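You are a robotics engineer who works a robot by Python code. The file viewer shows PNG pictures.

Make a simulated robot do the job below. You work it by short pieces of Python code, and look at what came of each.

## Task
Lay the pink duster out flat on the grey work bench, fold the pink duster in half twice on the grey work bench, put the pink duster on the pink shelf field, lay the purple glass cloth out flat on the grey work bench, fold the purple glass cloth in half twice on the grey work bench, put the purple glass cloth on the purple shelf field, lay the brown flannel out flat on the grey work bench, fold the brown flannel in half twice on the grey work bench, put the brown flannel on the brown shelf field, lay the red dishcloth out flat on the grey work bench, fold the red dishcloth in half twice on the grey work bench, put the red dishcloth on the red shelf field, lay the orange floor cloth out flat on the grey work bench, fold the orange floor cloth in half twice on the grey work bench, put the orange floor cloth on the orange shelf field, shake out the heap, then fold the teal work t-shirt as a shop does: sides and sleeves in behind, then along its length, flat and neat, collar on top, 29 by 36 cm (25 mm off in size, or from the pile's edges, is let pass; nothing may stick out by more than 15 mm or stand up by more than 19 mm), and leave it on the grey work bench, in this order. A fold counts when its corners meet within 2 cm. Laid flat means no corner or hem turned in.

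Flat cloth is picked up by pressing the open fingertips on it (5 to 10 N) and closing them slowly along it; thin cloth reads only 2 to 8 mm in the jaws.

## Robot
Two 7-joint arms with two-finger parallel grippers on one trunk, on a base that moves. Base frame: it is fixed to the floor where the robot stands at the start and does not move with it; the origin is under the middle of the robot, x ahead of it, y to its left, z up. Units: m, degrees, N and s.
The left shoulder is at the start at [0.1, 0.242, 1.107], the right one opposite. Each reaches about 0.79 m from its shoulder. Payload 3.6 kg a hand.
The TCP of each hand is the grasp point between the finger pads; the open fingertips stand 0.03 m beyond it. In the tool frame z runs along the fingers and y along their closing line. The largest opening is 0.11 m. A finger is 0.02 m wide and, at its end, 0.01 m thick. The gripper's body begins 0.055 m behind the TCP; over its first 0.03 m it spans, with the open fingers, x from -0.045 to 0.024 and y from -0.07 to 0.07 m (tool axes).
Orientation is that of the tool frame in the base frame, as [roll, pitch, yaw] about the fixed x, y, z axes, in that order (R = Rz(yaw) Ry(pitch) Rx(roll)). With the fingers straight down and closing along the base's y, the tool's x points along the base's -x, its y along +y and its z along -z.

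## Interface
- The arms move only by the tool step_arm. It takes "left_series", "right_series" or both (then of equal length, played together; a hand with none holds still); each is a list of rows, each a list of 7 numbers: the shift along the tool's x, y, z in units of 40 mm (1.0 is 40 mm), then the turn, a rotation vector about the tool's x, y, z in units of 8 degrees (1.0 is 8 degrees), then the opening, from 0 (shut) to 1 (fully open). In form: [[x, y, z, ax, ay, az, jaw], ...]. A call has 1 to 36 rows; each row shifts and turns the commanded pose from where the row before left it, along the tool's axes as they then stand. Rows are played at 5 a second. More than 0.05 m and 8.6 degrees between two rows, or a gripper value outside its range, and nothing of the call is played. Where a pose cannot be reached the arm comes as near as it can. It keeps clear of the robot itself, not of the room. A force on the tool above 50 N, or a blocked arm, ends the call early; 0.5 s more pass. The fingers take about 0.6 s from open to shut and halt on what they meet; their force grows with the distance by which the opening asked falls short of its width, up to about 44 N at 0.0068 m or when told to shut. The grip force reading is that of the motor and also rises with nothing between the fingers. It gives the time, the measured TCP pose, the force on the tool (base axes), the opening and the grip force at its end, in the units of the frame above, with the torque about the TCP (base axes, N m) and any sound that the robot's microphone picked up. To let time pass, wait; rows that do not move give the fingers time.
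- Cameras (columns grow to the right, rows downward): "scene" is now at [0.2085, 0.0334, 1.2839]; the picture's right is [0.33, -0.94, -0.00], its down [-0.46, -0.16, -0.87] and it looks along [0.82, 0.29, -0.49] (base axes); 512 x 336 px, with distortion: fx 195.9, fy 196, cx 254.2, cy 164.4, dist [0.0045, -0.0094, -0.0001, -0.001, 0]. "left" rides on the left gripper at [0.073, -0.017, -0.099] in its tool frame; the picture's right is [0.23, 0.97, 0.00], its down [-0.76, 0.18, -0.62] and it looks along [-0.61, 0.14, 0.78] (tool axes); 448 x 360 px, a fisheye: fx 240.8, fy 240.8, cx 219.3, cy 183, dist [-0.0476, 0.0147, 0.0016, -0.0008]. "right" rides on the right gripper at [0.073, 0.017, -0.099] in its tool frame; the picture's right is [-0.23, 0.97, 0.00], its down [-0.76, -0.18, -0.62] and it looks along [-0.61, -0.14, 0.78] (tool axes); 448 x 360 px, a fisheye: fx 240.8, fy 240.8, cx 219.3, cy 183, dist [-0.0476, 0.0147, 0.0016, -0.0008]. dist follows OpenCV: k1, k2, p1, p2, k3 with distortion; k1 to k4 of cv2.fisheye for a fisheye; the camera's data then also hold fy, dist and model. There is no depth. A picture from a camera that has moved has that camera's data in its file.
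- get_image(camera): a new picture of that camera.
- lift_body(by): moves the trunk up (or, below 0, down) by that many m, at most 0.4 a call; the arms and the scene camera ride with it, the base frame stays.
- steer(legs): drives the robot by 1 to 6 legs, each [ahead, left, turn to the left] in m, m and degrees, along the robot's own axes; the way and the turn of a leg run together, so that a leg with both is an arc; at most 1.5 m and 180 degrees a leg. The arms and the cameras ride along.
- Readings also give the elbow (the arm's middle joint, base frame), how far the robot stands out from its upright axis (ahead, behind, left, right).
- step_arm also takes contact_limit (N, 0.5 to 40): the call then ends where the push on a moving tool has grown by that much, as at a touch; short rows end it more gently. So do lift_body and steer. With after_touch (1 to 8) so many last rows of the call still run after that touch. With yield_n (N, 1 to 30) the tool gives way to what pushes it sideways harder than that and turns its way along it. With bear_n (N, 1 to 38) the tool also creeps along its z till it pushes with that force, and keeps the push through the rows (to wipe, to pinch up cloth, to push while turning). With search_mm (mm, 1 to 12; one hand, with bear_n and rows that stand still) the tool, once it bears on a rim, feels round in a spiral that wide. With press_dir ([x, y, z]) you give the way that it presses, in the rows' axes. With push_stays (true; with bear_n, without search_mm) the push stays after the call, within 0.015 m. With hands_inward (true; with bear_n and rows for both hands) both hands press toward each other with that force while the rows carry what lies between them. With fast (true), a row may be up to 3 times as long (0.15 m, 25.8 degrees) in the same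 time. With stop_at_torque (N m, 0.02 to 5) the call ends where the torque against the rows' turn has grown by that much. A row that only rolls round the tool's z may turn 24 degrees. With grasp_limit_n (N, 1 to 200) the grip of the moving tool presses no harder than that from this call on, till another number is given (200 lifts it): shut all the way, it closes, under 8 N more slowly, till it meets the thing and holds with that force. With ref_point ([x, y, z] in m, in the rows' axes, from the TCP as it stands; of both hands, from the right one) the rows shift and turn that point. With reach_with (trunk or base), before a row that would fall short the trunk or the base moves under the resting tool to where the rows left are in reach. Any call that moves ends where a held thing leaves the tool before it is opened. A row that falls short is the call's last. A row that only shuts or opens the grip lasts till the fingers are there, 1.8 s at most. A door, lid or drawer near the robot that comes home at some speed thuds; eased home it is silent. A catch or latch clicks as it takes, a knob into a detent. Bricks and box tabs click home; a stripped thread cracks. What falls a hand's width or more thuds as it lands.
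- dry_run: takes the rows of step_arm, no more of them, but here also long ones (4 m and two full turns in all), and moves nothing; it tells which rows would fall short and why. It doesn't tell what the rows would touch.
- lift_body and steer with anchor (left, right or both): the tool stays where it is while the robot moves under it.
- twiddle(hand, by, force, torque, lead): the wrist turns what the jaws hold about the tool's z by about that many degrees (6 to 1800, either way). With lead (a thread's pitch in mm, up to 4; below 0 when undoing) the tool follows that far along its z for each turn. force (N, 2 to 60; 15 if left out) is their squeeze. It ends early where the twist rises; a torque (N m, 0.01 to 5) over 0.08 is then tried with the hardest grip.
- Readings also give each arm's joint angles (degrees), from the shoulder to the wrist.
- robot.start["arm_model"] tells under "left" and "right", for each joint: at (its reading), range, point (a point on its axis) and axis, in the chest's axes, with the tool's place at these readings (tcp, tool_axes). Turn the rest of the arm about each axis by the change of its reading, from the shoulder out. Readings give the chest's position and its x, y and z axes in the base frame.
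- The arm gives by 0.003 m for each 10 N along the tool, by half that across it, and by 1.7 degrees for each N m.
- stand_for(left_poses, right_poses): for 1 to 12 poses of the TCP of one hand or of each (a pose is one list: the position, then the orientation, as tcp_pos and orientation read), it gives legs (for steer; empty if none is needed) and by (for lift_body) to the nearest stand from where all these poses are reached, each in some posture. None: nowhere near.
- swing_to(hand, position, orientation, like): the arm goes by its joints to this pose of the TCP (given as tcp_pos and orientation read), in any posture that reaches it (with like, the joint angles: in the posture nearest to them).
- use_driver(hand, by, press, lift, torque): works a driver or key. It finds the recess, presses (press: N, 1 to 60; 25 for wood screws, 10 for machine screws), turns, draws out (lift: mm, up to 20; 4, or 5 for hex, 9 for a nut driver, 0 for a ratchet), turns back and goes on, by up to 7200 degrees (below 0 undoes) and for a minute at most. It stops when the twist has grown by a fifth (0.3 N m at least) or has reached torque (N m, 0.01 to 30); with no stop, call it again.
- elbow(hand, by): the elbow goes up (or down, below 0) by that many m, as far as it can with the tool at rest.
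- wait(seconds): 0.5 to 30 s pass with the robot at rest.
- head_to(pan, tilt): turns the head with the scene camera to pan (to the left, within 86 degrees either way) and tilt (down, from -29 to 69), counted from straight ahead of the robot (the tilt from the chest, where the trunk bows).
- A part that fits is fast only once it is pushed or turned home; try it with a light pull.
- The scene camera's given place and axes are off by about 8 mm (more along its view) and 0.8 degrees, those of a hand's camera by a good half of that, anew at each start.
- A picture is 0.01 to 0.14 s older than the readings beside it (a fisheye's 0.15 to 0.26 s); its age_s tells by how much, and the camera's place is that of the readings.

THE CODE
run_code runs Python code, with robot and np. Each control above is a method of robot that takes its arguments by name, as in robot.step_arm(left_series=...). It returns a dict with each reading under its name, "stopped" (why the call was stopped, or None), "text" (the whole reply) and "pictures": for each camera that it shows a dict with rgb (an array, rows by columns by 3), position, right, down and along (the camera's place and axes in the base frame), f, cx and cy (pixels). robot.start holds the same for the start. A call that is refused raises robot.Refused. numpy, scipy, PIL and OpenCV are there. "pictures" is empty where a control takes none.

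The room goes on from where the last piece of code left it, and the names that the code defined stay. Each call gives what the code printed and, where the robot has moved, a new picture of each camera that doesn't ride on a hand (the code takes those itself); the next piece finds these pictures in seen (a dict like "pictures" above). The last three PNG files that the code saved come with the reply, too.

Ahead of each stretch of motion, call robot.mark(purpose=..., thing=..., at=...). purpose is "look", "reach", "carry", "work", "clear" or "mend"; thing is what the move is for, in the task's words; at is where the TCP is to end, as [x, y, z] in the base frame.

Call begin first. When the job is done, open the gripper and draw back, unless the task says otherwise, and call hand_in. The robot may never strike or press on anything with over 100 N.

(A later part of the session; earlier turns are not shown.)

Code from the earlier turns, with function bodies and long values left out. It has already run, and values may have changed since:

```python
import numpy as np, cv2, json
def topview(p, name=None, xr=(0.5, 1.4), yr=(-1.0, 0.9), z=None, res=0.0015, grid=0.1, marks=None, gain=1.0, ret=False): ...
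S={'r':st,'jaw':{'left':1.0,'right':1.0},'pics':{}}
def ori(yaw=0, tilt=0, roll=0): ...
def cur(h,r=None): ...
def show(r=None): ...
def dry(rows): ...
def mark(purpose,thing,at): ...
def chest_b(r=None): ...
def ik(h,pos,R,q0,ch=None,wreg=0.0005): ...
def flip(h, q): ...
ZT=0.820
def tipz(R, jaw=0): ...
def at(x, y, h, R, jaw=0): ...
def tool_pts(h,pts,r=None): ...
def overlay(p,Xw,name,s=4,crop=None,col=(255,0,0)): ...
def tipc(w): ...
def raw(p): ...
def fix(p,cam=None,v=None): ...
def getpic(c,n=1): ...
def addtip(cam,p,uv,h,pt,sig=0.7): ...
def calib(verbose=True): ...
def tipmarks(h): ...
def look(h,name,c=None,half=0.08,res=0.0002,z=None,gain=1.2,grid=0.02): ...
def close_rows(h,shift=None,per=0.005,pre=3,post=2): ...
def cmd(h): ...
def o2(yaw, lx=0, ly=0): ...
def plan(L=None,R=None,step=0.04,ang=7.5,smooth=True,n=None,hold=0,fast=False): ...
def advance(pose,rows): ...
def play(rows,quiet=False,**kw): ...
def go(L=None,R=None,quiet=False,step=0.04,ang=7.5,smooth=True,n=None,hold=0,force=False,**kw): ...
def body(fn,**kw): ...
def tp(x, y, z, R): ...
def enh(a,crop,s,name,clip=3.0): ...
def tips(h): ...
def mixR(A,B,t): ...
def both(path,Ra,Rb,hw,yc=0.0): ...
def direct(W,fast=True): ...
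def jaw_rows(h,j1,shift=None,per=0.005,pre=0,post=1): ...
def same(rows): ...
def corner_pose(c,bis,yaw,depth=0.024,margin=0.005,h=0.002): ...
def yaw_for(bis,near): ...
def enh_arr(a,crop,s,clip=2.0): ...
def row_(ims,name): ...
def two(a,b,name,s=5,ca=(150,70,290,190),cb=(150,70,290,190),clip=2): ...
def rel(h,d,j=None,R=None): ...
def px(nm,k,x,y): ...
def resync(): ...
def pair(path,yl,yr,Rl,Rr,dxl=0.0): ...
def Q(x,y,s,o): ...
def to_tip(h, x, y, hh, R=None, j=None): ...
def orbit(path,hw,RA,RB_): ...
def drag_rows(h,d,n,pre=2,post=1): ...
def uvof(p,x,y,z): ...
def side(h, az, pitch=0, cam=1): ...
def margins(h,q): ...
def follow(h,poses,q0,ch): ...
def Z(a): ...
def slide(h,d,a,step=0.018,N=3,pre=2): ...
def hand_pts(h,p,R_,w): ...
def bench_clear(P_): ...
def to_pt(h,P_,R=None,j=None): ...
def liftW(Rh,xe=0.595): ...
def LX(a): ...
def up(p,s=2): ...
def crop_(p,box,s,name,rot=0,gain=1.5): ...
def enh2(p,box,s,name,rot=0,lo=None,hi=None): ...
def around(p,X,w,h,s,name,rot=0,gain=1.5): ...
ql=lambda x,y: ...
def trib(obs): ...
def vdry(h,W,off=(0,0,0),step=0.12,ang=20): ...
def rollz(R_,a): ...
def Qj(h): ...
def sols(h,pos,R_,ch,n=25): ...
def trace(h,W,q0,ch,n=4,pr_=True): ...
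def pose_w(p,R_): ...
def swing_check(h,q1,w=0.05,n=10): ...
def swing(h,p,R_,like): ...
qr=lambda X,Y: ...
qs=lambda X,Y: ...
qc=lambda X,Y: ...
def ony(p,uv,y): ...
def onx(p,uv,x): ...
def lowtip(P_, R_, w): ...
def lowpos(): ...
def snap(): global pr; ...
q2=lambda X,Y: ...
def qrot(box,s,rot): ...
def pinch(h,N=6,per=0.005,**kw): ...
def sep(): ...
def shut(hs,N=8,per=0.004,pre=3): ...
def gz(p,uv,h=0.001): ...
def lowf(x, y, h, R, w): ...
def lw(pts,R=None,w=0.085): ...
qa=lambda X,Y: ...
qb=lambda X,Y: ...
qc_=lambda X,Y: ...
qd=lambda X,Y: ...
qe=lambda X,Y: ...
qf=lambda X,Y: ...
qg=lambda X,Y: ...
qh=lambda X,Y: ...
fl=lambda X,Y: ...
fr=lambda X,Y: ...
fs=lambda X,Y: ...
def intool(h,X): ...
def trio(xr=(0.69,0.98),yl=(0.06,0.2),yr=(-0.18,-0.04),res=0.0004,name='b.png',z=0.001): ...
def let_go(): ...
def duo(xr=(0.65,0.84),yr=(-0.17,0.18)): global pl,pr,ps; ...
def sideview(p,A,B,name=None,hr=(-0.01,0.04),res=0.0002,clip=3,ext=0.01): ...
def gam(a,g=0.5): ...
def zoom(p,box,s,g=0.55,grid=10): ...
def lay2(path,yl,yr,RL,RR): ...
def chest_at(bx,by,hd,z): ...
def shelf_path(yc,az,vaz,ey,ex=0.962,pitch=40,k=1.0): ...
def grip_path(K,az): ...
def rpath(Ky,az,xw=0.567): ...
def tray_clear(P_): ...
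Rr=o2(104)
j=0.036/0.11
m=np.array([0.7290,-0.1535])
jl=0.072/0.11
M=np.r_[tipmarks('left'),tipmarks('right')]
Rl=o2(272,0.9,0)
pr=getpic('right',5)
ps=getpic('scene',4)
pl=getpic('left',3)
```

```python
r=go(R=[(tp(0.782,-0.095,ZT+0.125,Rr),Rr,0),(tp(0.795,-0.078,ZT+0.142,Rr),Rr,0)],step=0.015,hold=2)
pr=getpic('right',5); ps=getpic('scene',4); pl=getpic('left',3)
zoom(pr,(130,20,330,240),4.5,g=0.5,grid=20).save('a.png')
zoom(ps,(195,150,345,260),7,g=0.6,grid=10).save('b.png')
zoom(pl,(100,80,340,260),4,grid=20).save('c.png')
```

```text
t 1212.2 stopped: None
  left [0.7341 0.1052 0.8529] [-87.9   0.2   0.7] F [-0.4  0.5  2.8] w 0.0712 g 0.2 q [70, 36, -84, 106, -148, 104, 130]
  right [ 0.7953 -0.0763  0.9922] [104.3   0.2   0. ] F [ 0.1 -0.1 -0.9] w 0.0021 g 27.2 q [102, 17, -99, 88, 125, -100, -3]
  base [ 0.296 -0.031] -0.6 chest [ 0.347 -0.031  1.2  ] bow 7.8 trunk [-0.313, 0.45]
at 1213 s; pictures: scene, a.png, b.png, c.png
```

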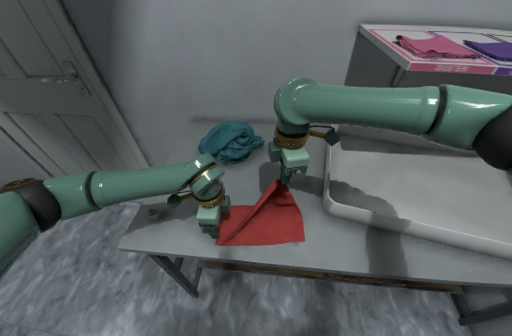

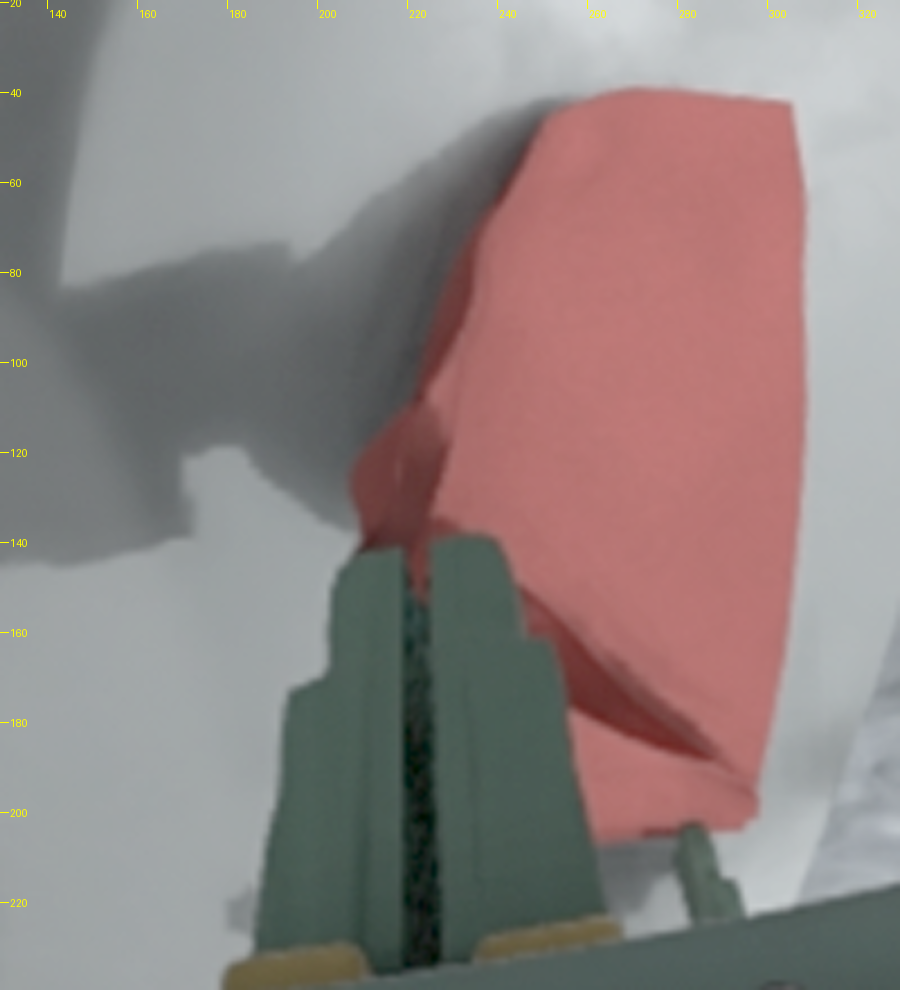

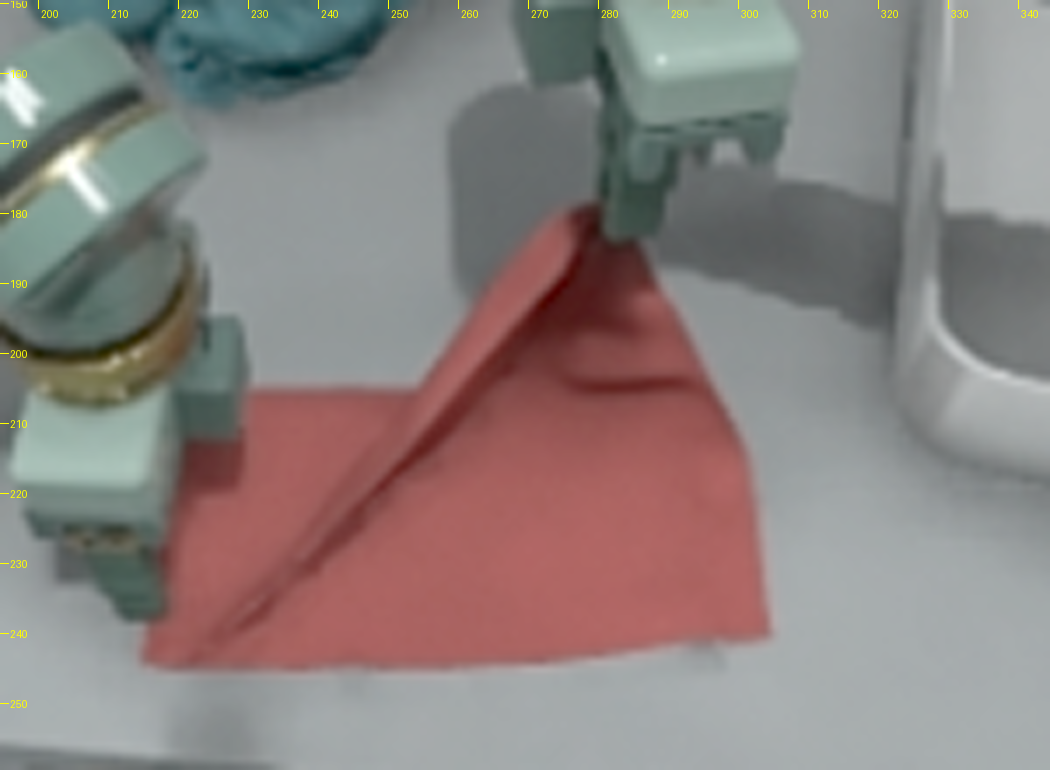

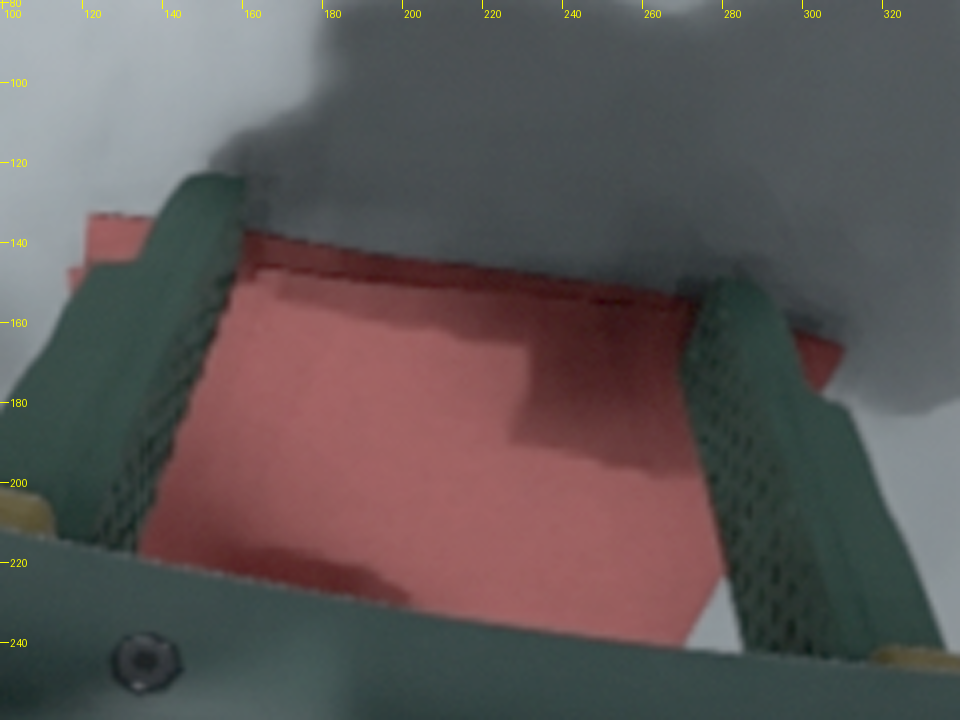

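```python
ps=getpic('scene',10); pr=getpic('right',10)
zoom(ps,(255,172,315,232),16,g=0.55,grid=10).save('a.png')
zoom(pr,(195,35,275,150),9,g=0.5,grid=10).save('b.png')
for uv in [(304,240.5),(301,213),(296,205),(254,205)]: print(uv,gz(ps,uv,0.002))
for uv in [(305,42),(270,39),(252,44)]: print(uv,gz(pr,uv,0.002))
for uv in [(237,68),(230,85),(226,97),(222,107)]: print(uv,trib([(ps,(295.5,204)),(pr,uv)]))
```

```text
(304, 240.5) [[ 0.70039006 -0.14091009  0.822     ]]
(301, 213) [[ 0.78619064 -0.14024672  0.822     ]]
(296, 205) [[ 0.81389144 -0.12701483  0.822     ]]
(254, 205) [[0.80389008 0.00558273 0.822     ]]
(305, 42) [[ 0.7039719  -0.14541738  0.822     ]]
(270, 39) [[ 0.74427837 -0.14288418  0.822     ]]
(252, 44) [[ 0.76355234 -0.1349886   0.822     ]]
(237, 68) (array([ 0.7825, -0.1157,  0.8741]), array([0.1, 0.2]))
(230, 85) (array([ 0.784 , -0.1079,  0.8799]), array([3.1, 9.5]))
(226, 97) (array([ 0.7839, -0.103 ,  0.8867]), array([ 5.2, 15.9]))
(222, 107) (array([ 0.784 , -0.0992,  0.893 ]), array([ 6.9, 21.6]))
at 1213 s; pictures: a.png, b.png
```

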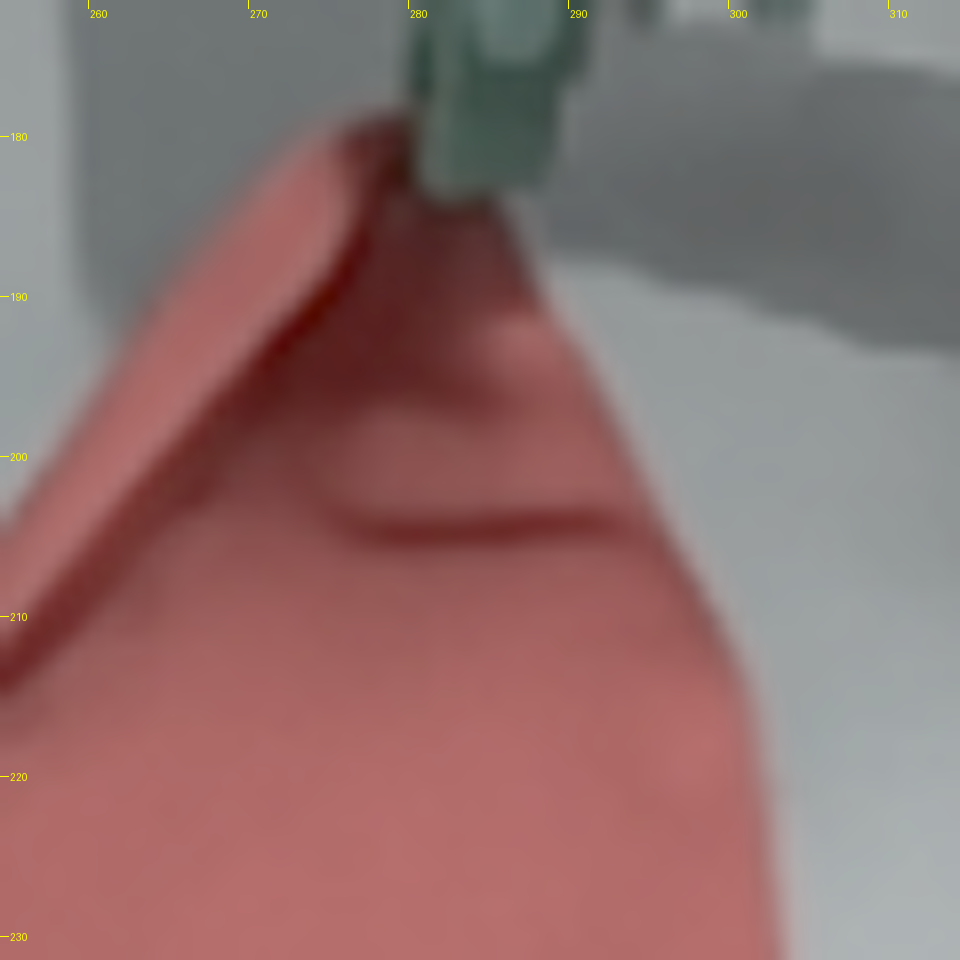

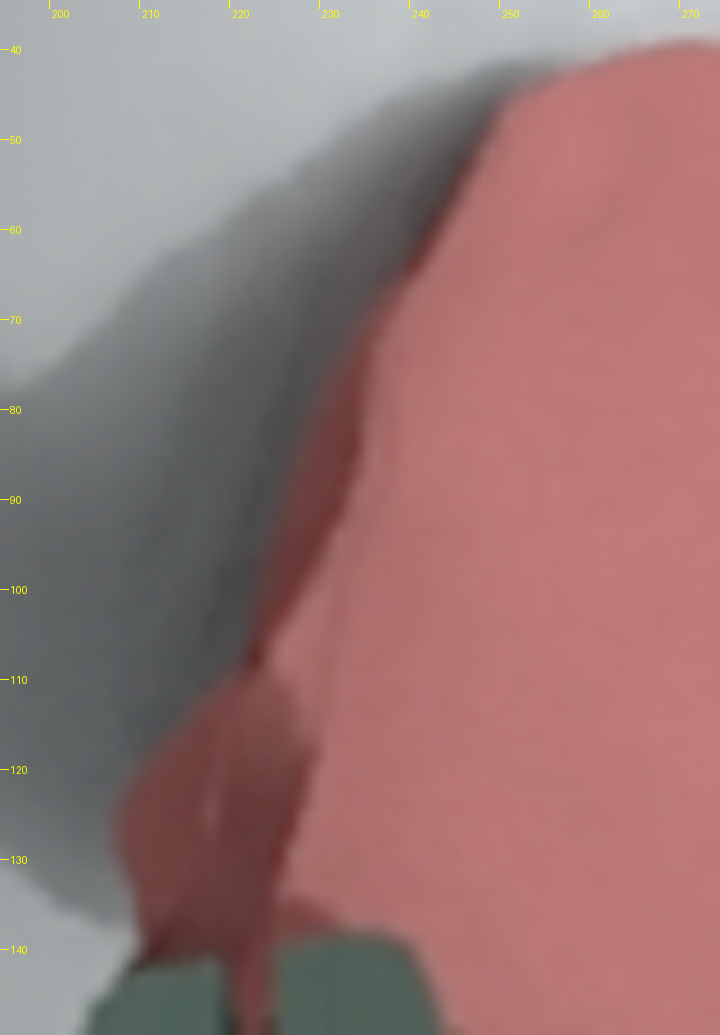

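```python
r=go(R=[(tp(0.806,-0.105,ZT+0.135,Rr),Rr,0),(tp(0.818,-0.132,ZT+0.124,Rr),Rr,0)],step=0.012,hold=2)
pr=getpic('right',5); ps=getpic('scene',6); pl=getpic('left',3)
zoom(pr,(130,20,350,240),4.5,g=0.5,grid=20).save('a.png')
zoom(ps,(195,150,345,260),7,g=0.6,grid=10).save('b.png')
zoom(pl,(100,80,340,260),4,grid=20).save('c.png')
```

```text
t 1214.5 stopped: None
  left [0.7329 0.1058 0.8521] [-88.    0.2   1. ] F [0.9 0.  3.4] w 0.0711 g 0.1 q [70, 36, -84, 106, -148, 104, 130]
  right [ 0.8181 -0.1297  0.973 ] [104.4  -0.3   0.3] F [-0.3 -0.2 -0.1] w 0.0021 g 27.9 q [99, 23, -98, 87, 122, -100, -10]
  base [ 0.296 -0.031] -0.6 chest [ 0.347 -0.031  1.2  ] bow 7.8 trunk [-0.313, 0.45]
at 1215 s; pictures: scene, a.png, b.png, c.png
```

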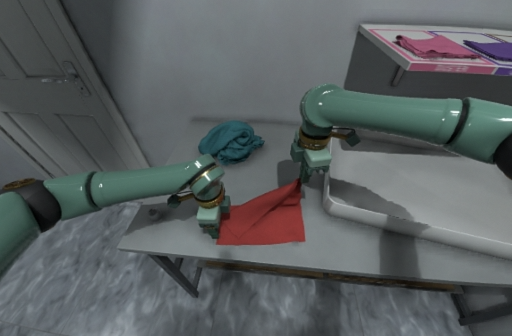

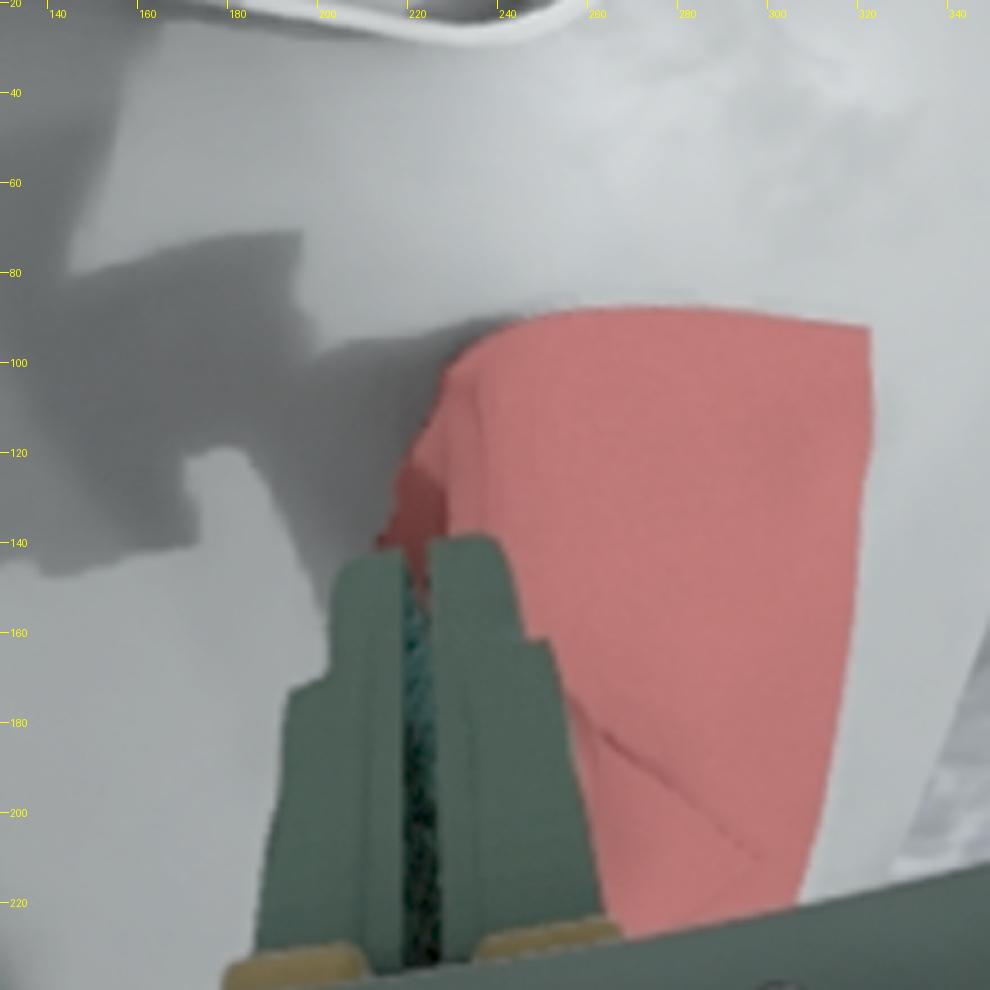

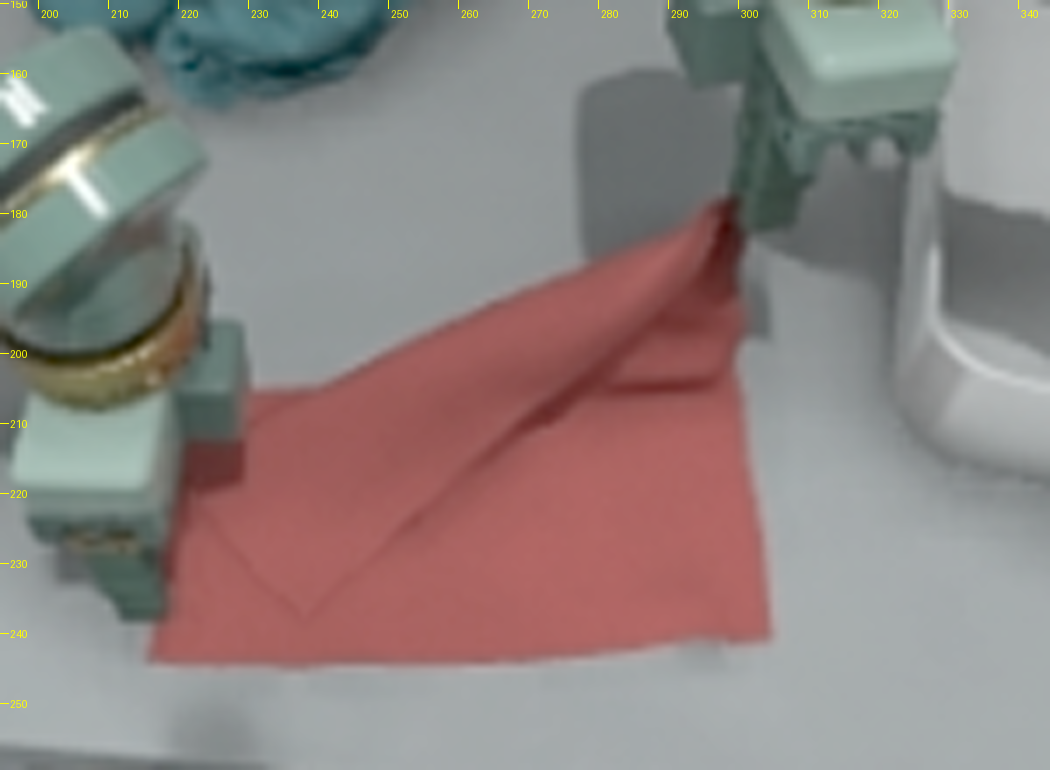

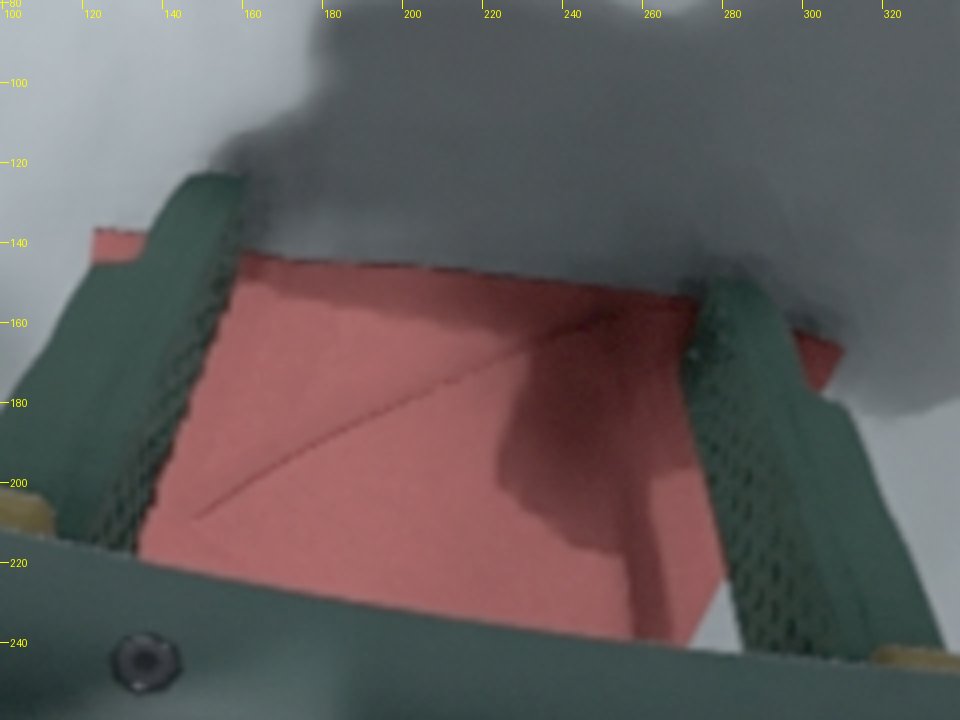

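```python
S['cmd'].pop('left',None)
RL=ori(268,55)
mark('mend','red dishcloth',(0.63,-0.17,1.31))
W=dict(R=[(tp(0.805,-0.128,ZT+0.135,Rr),Rr,0),(tp(0.76,-0.125,ZT+0.20,o2(125,2)),o2(125,2),0),(tp(0.70,-0.15,ZT+0.26,o2(160,4)),o2(160,4),0),(tp(0.65,-0.17,1.105,o2(200,4,4)),o2(200,4,4),0)],
       L=[(at(0.733,0.112,0.025,o2(272),jl),o2(272),jl),(tp(0.72,0.13,ZT+0.06,ori(270,15)),ori(270,15),0.55),(tp(0.69,0.10,ZT+0.085,ori(269,35)),ori(269,35),0.5),(tp(0.66,0.05,ZT+0.085,RL),RL,0.5)])
rows=plan(**W,step=0.03); print(len(rows['left']),dry(rows))
```

```text
15 every row is in reach
at 1215 s; pictures: scene
```

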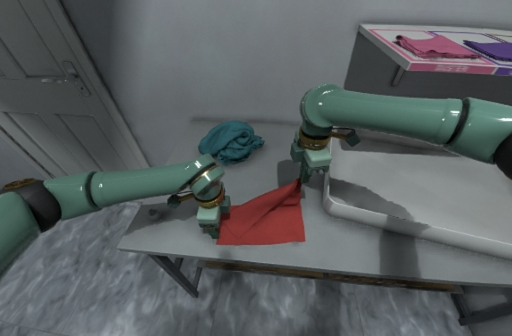

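```python
play(rows,quiet=True)
body('lift_body',by=0.18); body('head_to',pan=-15,tilt=52); body('wait',seconds=1.0); show()
pr=getpic('right',3); ps=getpic('scene',4); pl=getpic('left',3)
zoom(pr,(100,0,350,200),4,g=0.5,grid=20).save('a.png')
zoom(ps,(190,90,360,280),5,g=0.6,grid=10).save('b.png')
zoom(pl,(0,0,448,360),2.2,grid=20).save('c.png'); print(tips('left'),tips('right'))
```

```text
t 1223.2 stopped: None
  left [0.662  0.0746 1.1004] [-91.8  54.8  -0.3] F [0.3 0.2 0.3] w 0.055 g 0.1 q [35, 51, -52, 114, -99, 64, 109]
  right [ 0.649  -0.1719  1.3123] [-159.6   -4.7   -2.2] F [ 0.3  0.1 -0.5] w 0.0021 g 27.7 q [106, 42, -82, 122, 145, -117, -80]
  base [ 0.296 -0.031] -0.6 chest [ 0.31  -0.03   1.378] bow 1.8 trunk [-0.493, 0.27]
[0.66110362 0.05012143 1.08310727] [ 0.65092495 -0.17001296  1.28242292]
at 1224 s; pictures: scene, a.png, b.png, c.png
```

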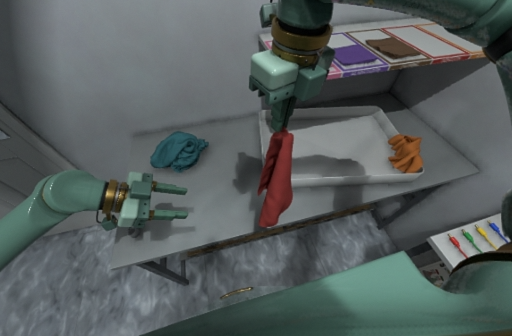

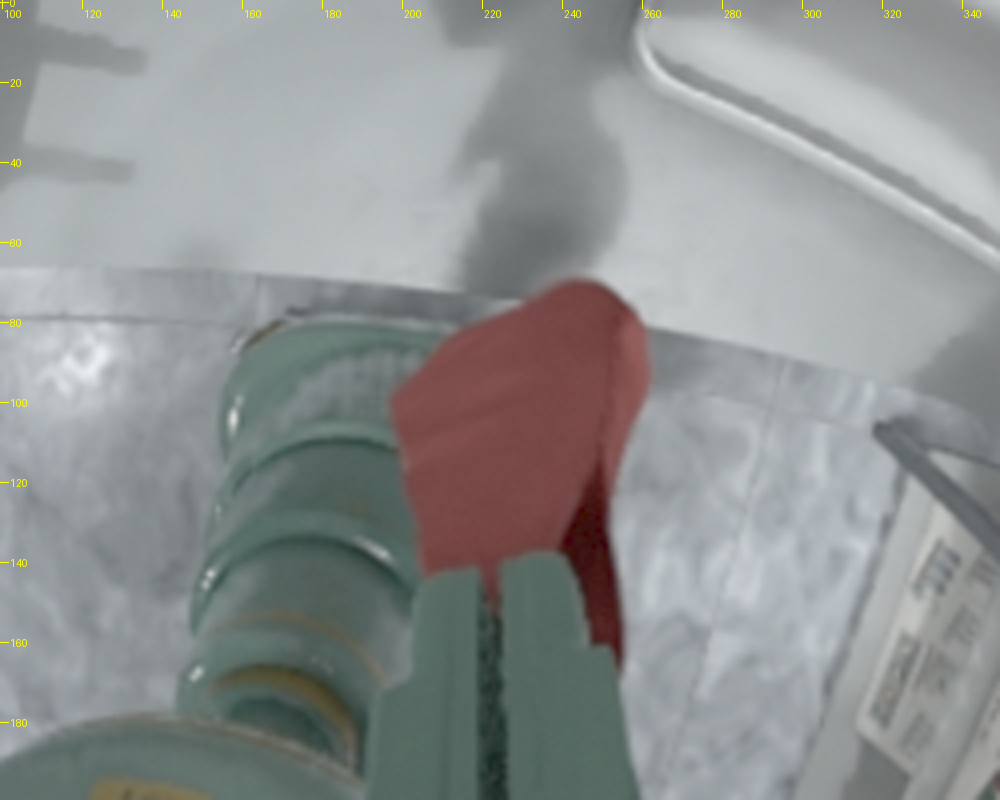

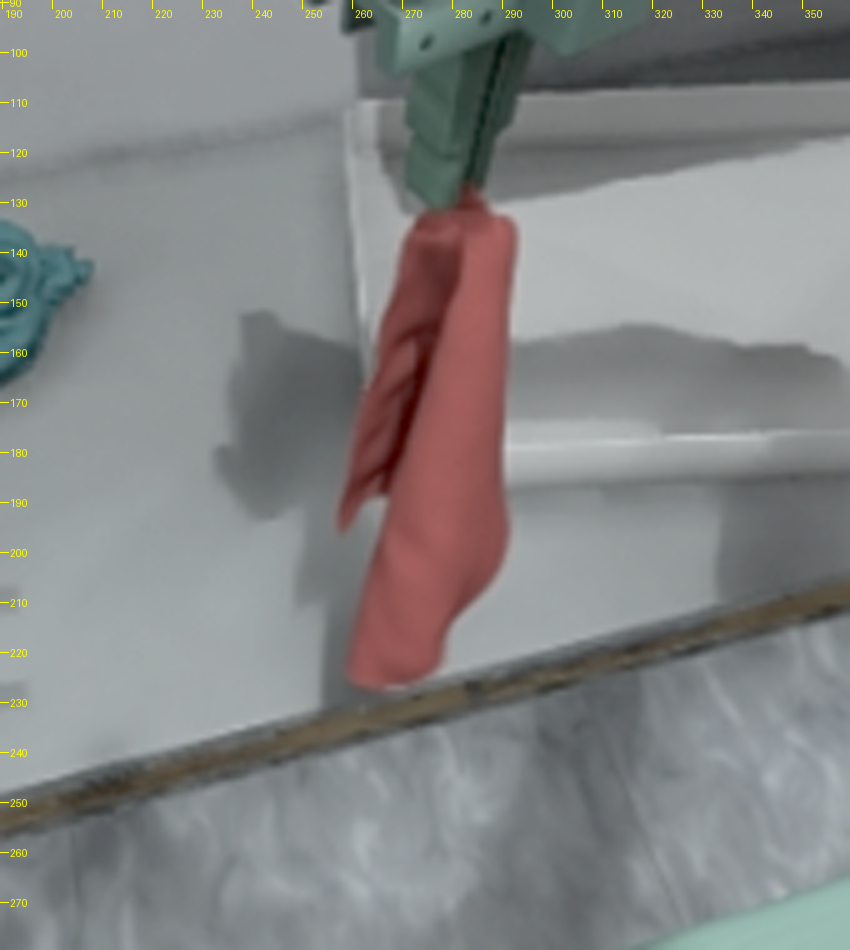

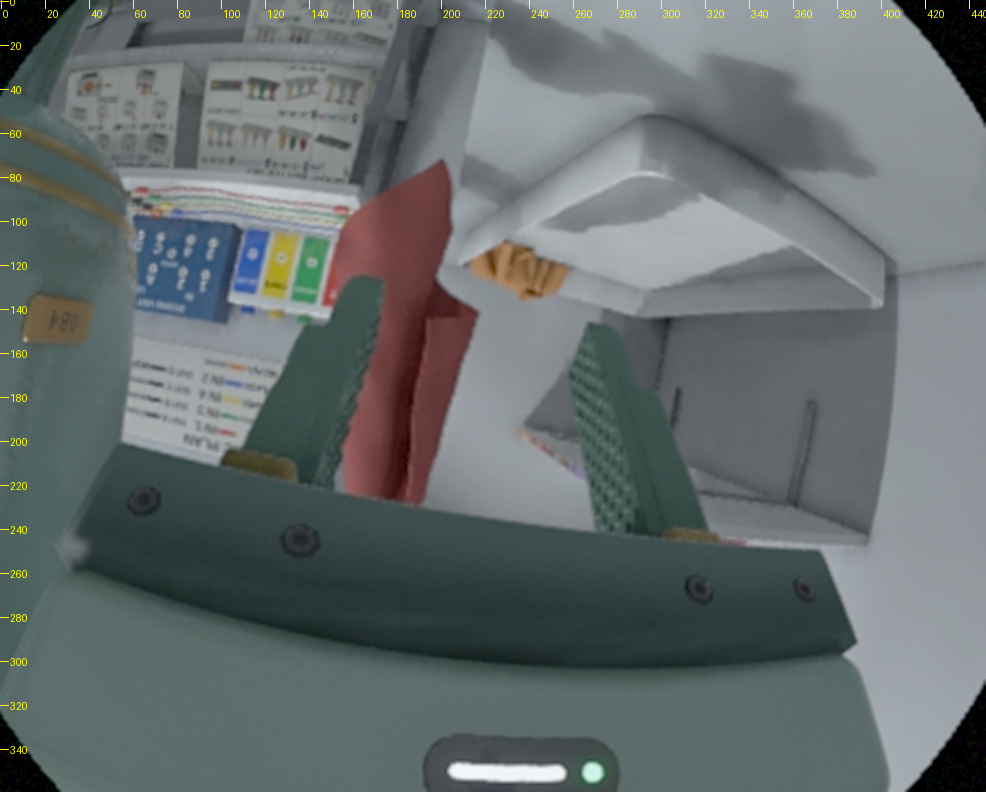

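```python
print(trib([(pl,(217,142)),(ps,(257.7,196))]))
print(trib([(pl,(217,142)),(pr,(197,100))]))
print(trib([(ps,(257.7,196)),(pr,(197,100))]))
print('bottom',trib([(pl,(200,72)),(ps,(259,226))]))
X,e=trib([(pl,(217,142)),(ps,(257.7,196))]); print(uvof(pr,*X))
zoom(pl,(140,60,240,240),5.5,g=0.5,grid=10).save('a.png')
zoom(ps,(245,120,305,232),9,g=0.5,grid=10).save('b.png')
zoom(pr,(180,55,280,175),8,g=0.45,grid=10).save('c.png')
```

```text
(array([ 0.6597, -0.1299,  1.0528]), array([8.9, 4.5]))
(array([ 0.6477, -0.1227,  1.0653]), array([17.5, 15.1]))
(array([ 0.6294, -0.1251,  1.0838]), array([0.5, 0.8]))
bottom (array([ 0.6142, -0.1239,  0.9588]), array([9.9, 5.1]))
[204.45208321  76.55414912]
at 1224 s; pictures: a.png, b.png, c.png
```

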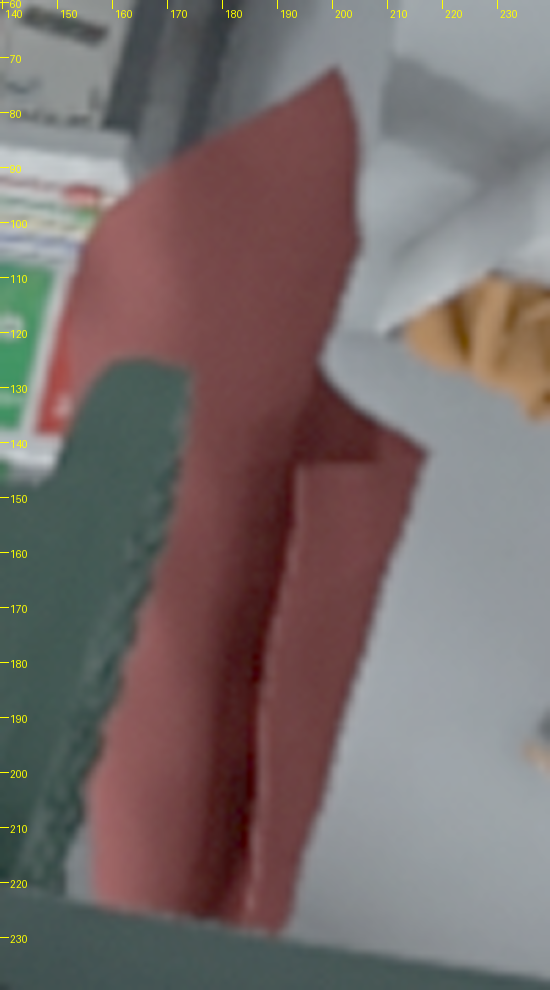

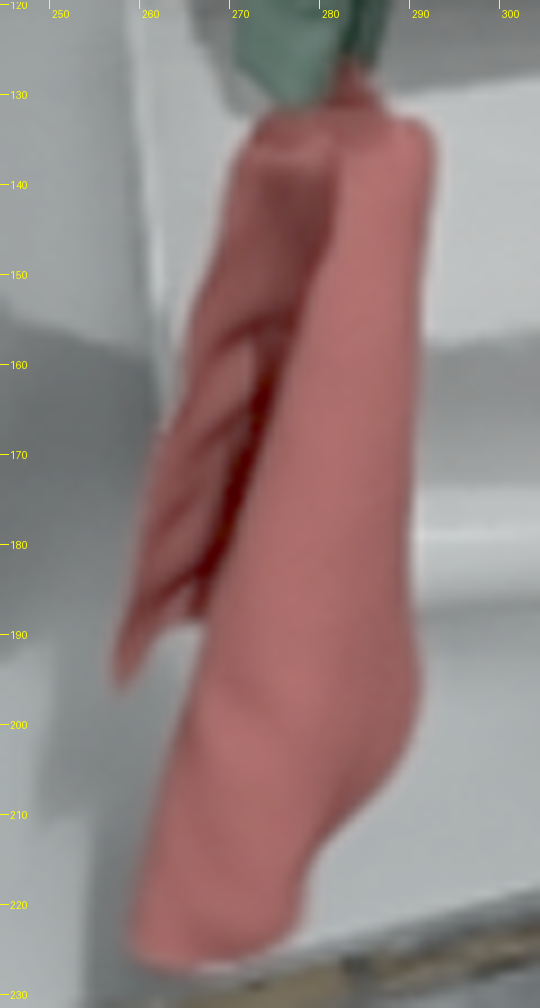

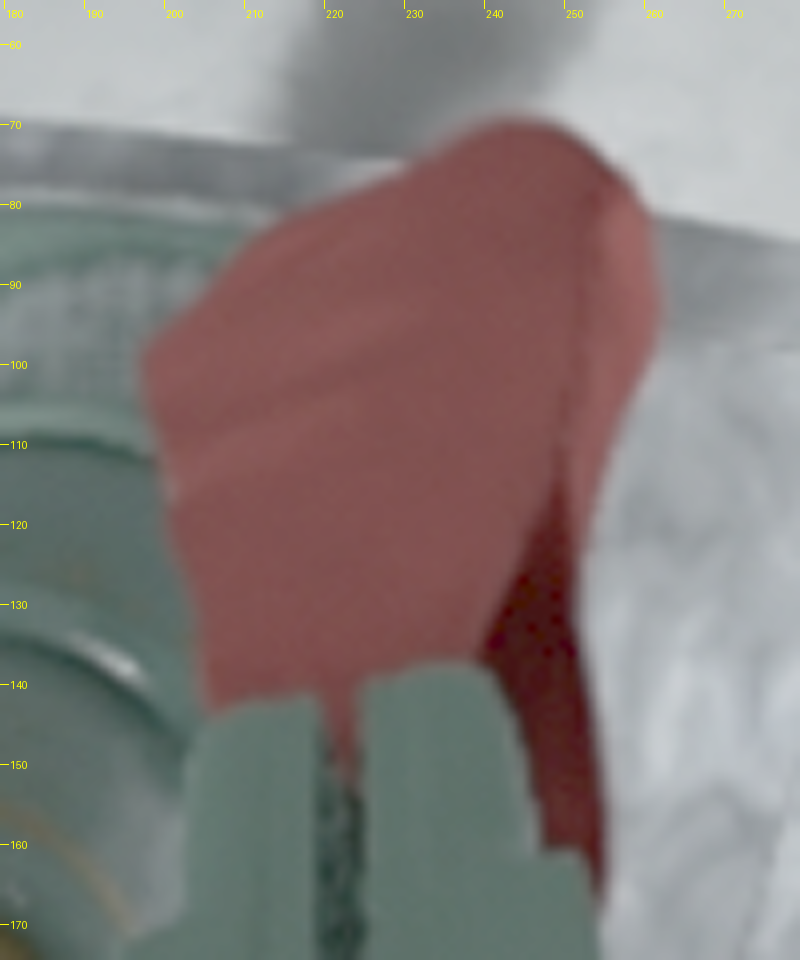

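```python
print(uvof(pl,0.6294,-0.1251,1.0838))
print(trib([(pl,(193.5,143.5)),(ps,(257.7,196)),(pr,(197,100))]))
for a in[(243,70),(230,76),(212,83),(255,76)]:
    print(a,trib([(pl,(217,142)),(pr,a)]),trib([(pl,(208,143.5)),(pr,a)]))
for a in [(200,118),(205,140)]:
  for b in[(187,180),(186,205),(185,226)]: print(a,b,trib([(pl,b),(pr,a)]))
```

```text
[183.23549804 154.53792701]
(array([ 0.634 , -0.1253,  1.0704]), array([5.2, 1. , 5.6]))
(243, 70) (array([ 0.676 , -0.1857,  1.0513]), array([1.3, 1.3])) (array([ 0.6695, -0.1857,  1.0556]), array([5.8, 5.9]))
(230, 76) (array([ 0.6694, -0.1675,  1.0543]), array([2.2, 2.2])) (array([ 0.6632, -0.1679,  1.0581]), array([2.2, 2.2]))
(212, 83) (array([ 0.6617, -0.1421,  1.0587]), array([6.9, 6.2])) (array([ 0.656 , -0.1429,  1.062 ]), array([2.4, 2.2]))
(255, 76) (array([ 0.6734, -0.2048,  1.0495]), array([1. , 1.1])) (array([ 0.6666, -0.2048,  1.0538]), array([3.4, 3.6]))
(200, 118) (187, 180) (array([ 0.6285, -0.1379,  1.1209]), array([9. , 9.6]))
(200, 118) (186, 205) (array([ 0.6367, -0.1411,  1.1547]), array([6.3, 7.7]))
(200, 118) (185, 226) (array([ 0.6436, -0.1437,  1.1844]), array([3.7, 5.3]))
(205, 140) (187, 180) (array([ 0.6164, -0.1492,  1.1282]), array([18. , 20.2]))
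(205, 140) (186, 205) (array([ 0.6262, -0.1516,  1.1622]), array([14.1, 18.2]))
(205, 140) (185, 226) (array([ 0.6345, -0.1534,  1.1919]), array([10.5, 15.6]))
at 1224 s; pictures: none, as the robot has not moved
```

```python
G=np.array([0.637,-0.128,1.076]); RL=ori(292,72); d=RL[:,2]
mark('reach','red dishcloth',tp(*G,RL))
go(L=[(tp(0.62,-0.02,1.095,ori(280,64)),ori(280,64),0.45),to_pt('left',G-0.05*d,RL,0.42),to_pt('left',G-0.022*d,RL,0.42)],step=0.028,hold=2)
pr=getpic('right',1); ps=getpic('scene',1); pl=getpic('left',1)
zoom(pl,(130,60,320,240),5,g=0.5,grid=10).save('a.png')
zoom(ps,(215,140,305,232),9,g=0.5,grid=10).save('b.png')
zoom(pr,(140,45,280,175),6,g=0.45,grid=10).save('c.png'); print(tips('left'))
```

```text
t 1226.2 stopped: None
  left [ 0.6176 -0.0824  1.0945] [-68.8  72.1   0.6] F [-0.2  0.1  0.5] w 0.0463 g 0.0 q [5, 21, -44, 123, -151, 47, 144]
  right [ 0.6487 -0.1718  1.3123] [-159.6   -4.7   -2.2] F [ 0.1 -0.3  0. ] w 0.0021 g 27.9 q [106, 42, -82, 122, 145, -117, -80]
  base [ 0.296 -0.031] -0.6 chest [ 0.309 -0.03   1.38 ] bow 1.7 trunk [-0.493, 0.27]
[ 0.628174   -0.10890197  1.08527981]
at 1227 s; pictures: scene, a.png, b.png, c.png
```

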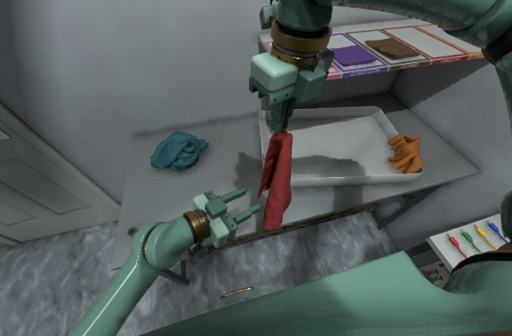

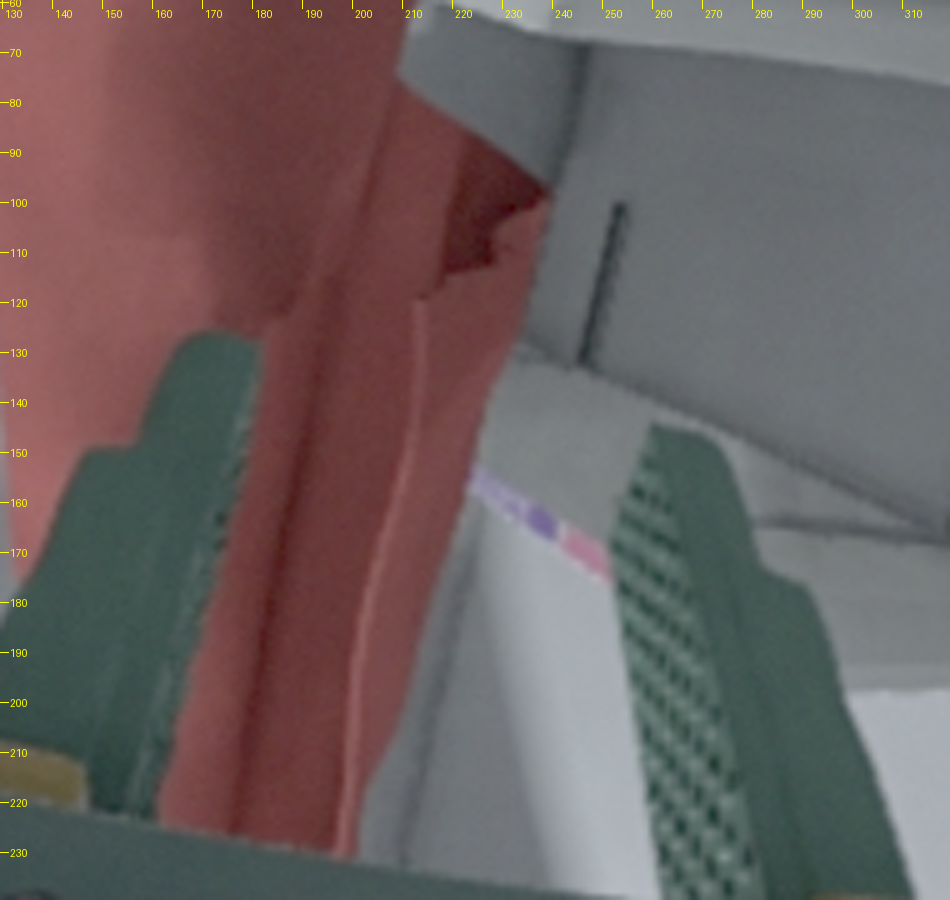

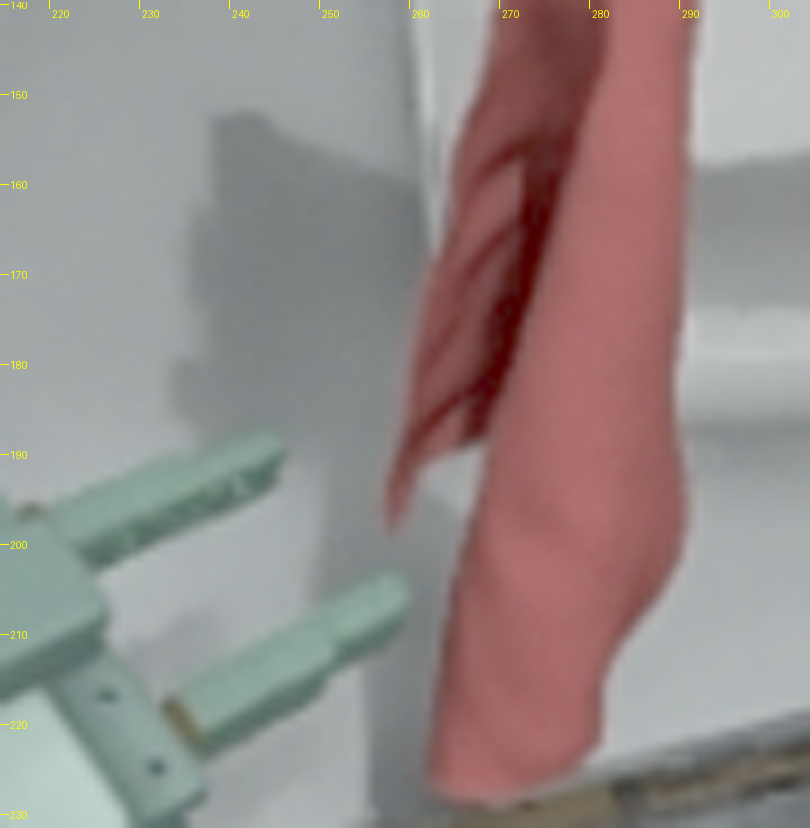

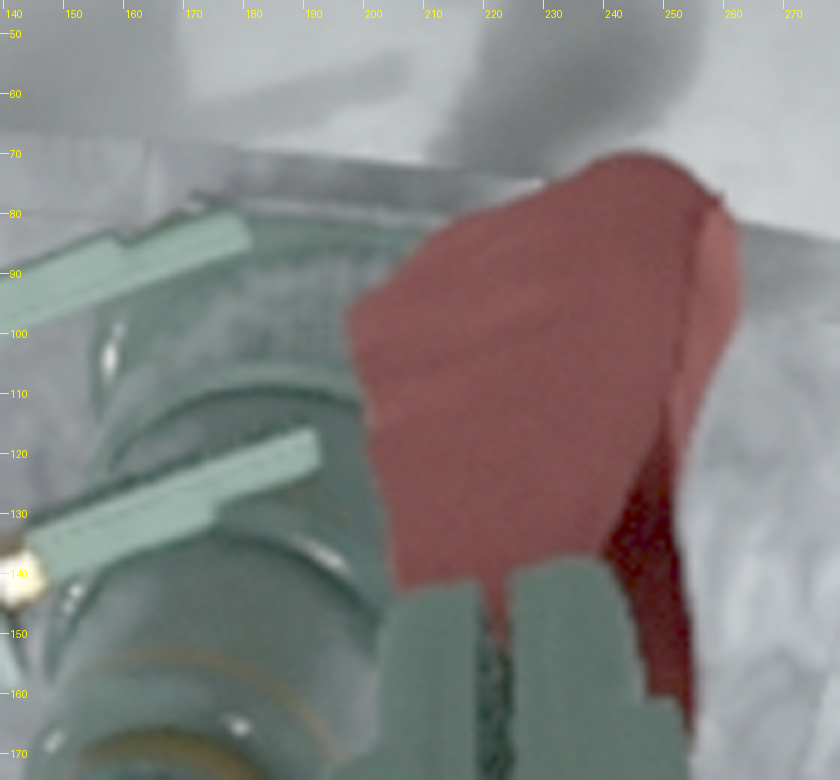

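```python
for obs in ([(pl,(213.5,119.5)),(pr,(197,97))],[(pl,(213.5,119.5)),(ps,(258,198.5))],[(pl,(213.5,119.5)),(pr,(197,97)),(ps,(258,198.5))]):
    X,e=trib(obs); print(X,e,intool('left',X))
M=tipmarks('left'); print([np.round(uvof(pr,*m_)) for m_ in M])
```

```text
[ 0.629  -0.1241  1.0686] [0.7 0.3] [ 0.0114 -0.0049  0.0188]
[ 0.6303 -0.126   1.0692] [1.3 0.3] [ 0.0102 -0.0044  0.0208]
[ 0.6298 -0.125   1.0695] [1.7 0.7 0.5] [ 0.0102 -0.0045  0.0196]
[array([180.,  84.]), array([178.,  78.]), array([181.,  85.]), array([179.,  79.]), array([189., 112.]), array([191., 118.]), array([190., 115.]), array([192., 122.])]
at 1227 s; pictures: none, as the robot has not moved
```

```python
R_=cur('left')[1]; sh=R_@np.array([0.004,-0.001,0.039])
go(L=[rel('left',sh,0.36)],step=0.014,quiet=True)
play({'left':close_rows('left',per=0.009,pre=0,post=3)})
print(sep(),tips('left'),tips('right'))
pr=getpic('right',2); ps=getpic('scene',2); pl=getpic('left',2)
zoom(pl,(130,60,320,240),5,g=0.5,grid=10).save('a.png')
zoom(ps,(215,120,305,232),8,g=0.5,grid=10).save('b.png')
zoom(pr,(140,45,280,175),6,g=0.45,grid=10).save('c.png')
```

```text
t 1239.7 stopped: None
  left [ 0.6302 -0.1163  1.0795] [-68.4  71.9   0. ] F [ 0.3  0.  -0.3] w 0.0023 g 7.7 q [7, 14, -46, 115, -152, 46, 142]
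  right [ 0.6489 -0.1721  1.3123] [-159.6   -4.7   -2.2] F [-0.1 -0.2 -0.2] w 0.0021 g 27.5 q [106, 42, -82, 122, 145, -117, -80]
  base [ 0.296 -0.031] -0.6 chest [ 0.309 -0.03   1.38 ] bow 1.7 trunk [-0.493, 0.27]
0.21423773207658175 [ 0.64071302 -0.14279789  1.07017971] [ 0.65079532 -0.17016527  1.28242292]
at 1240 s; pictures: scene, a.png, b.png, c.png
```

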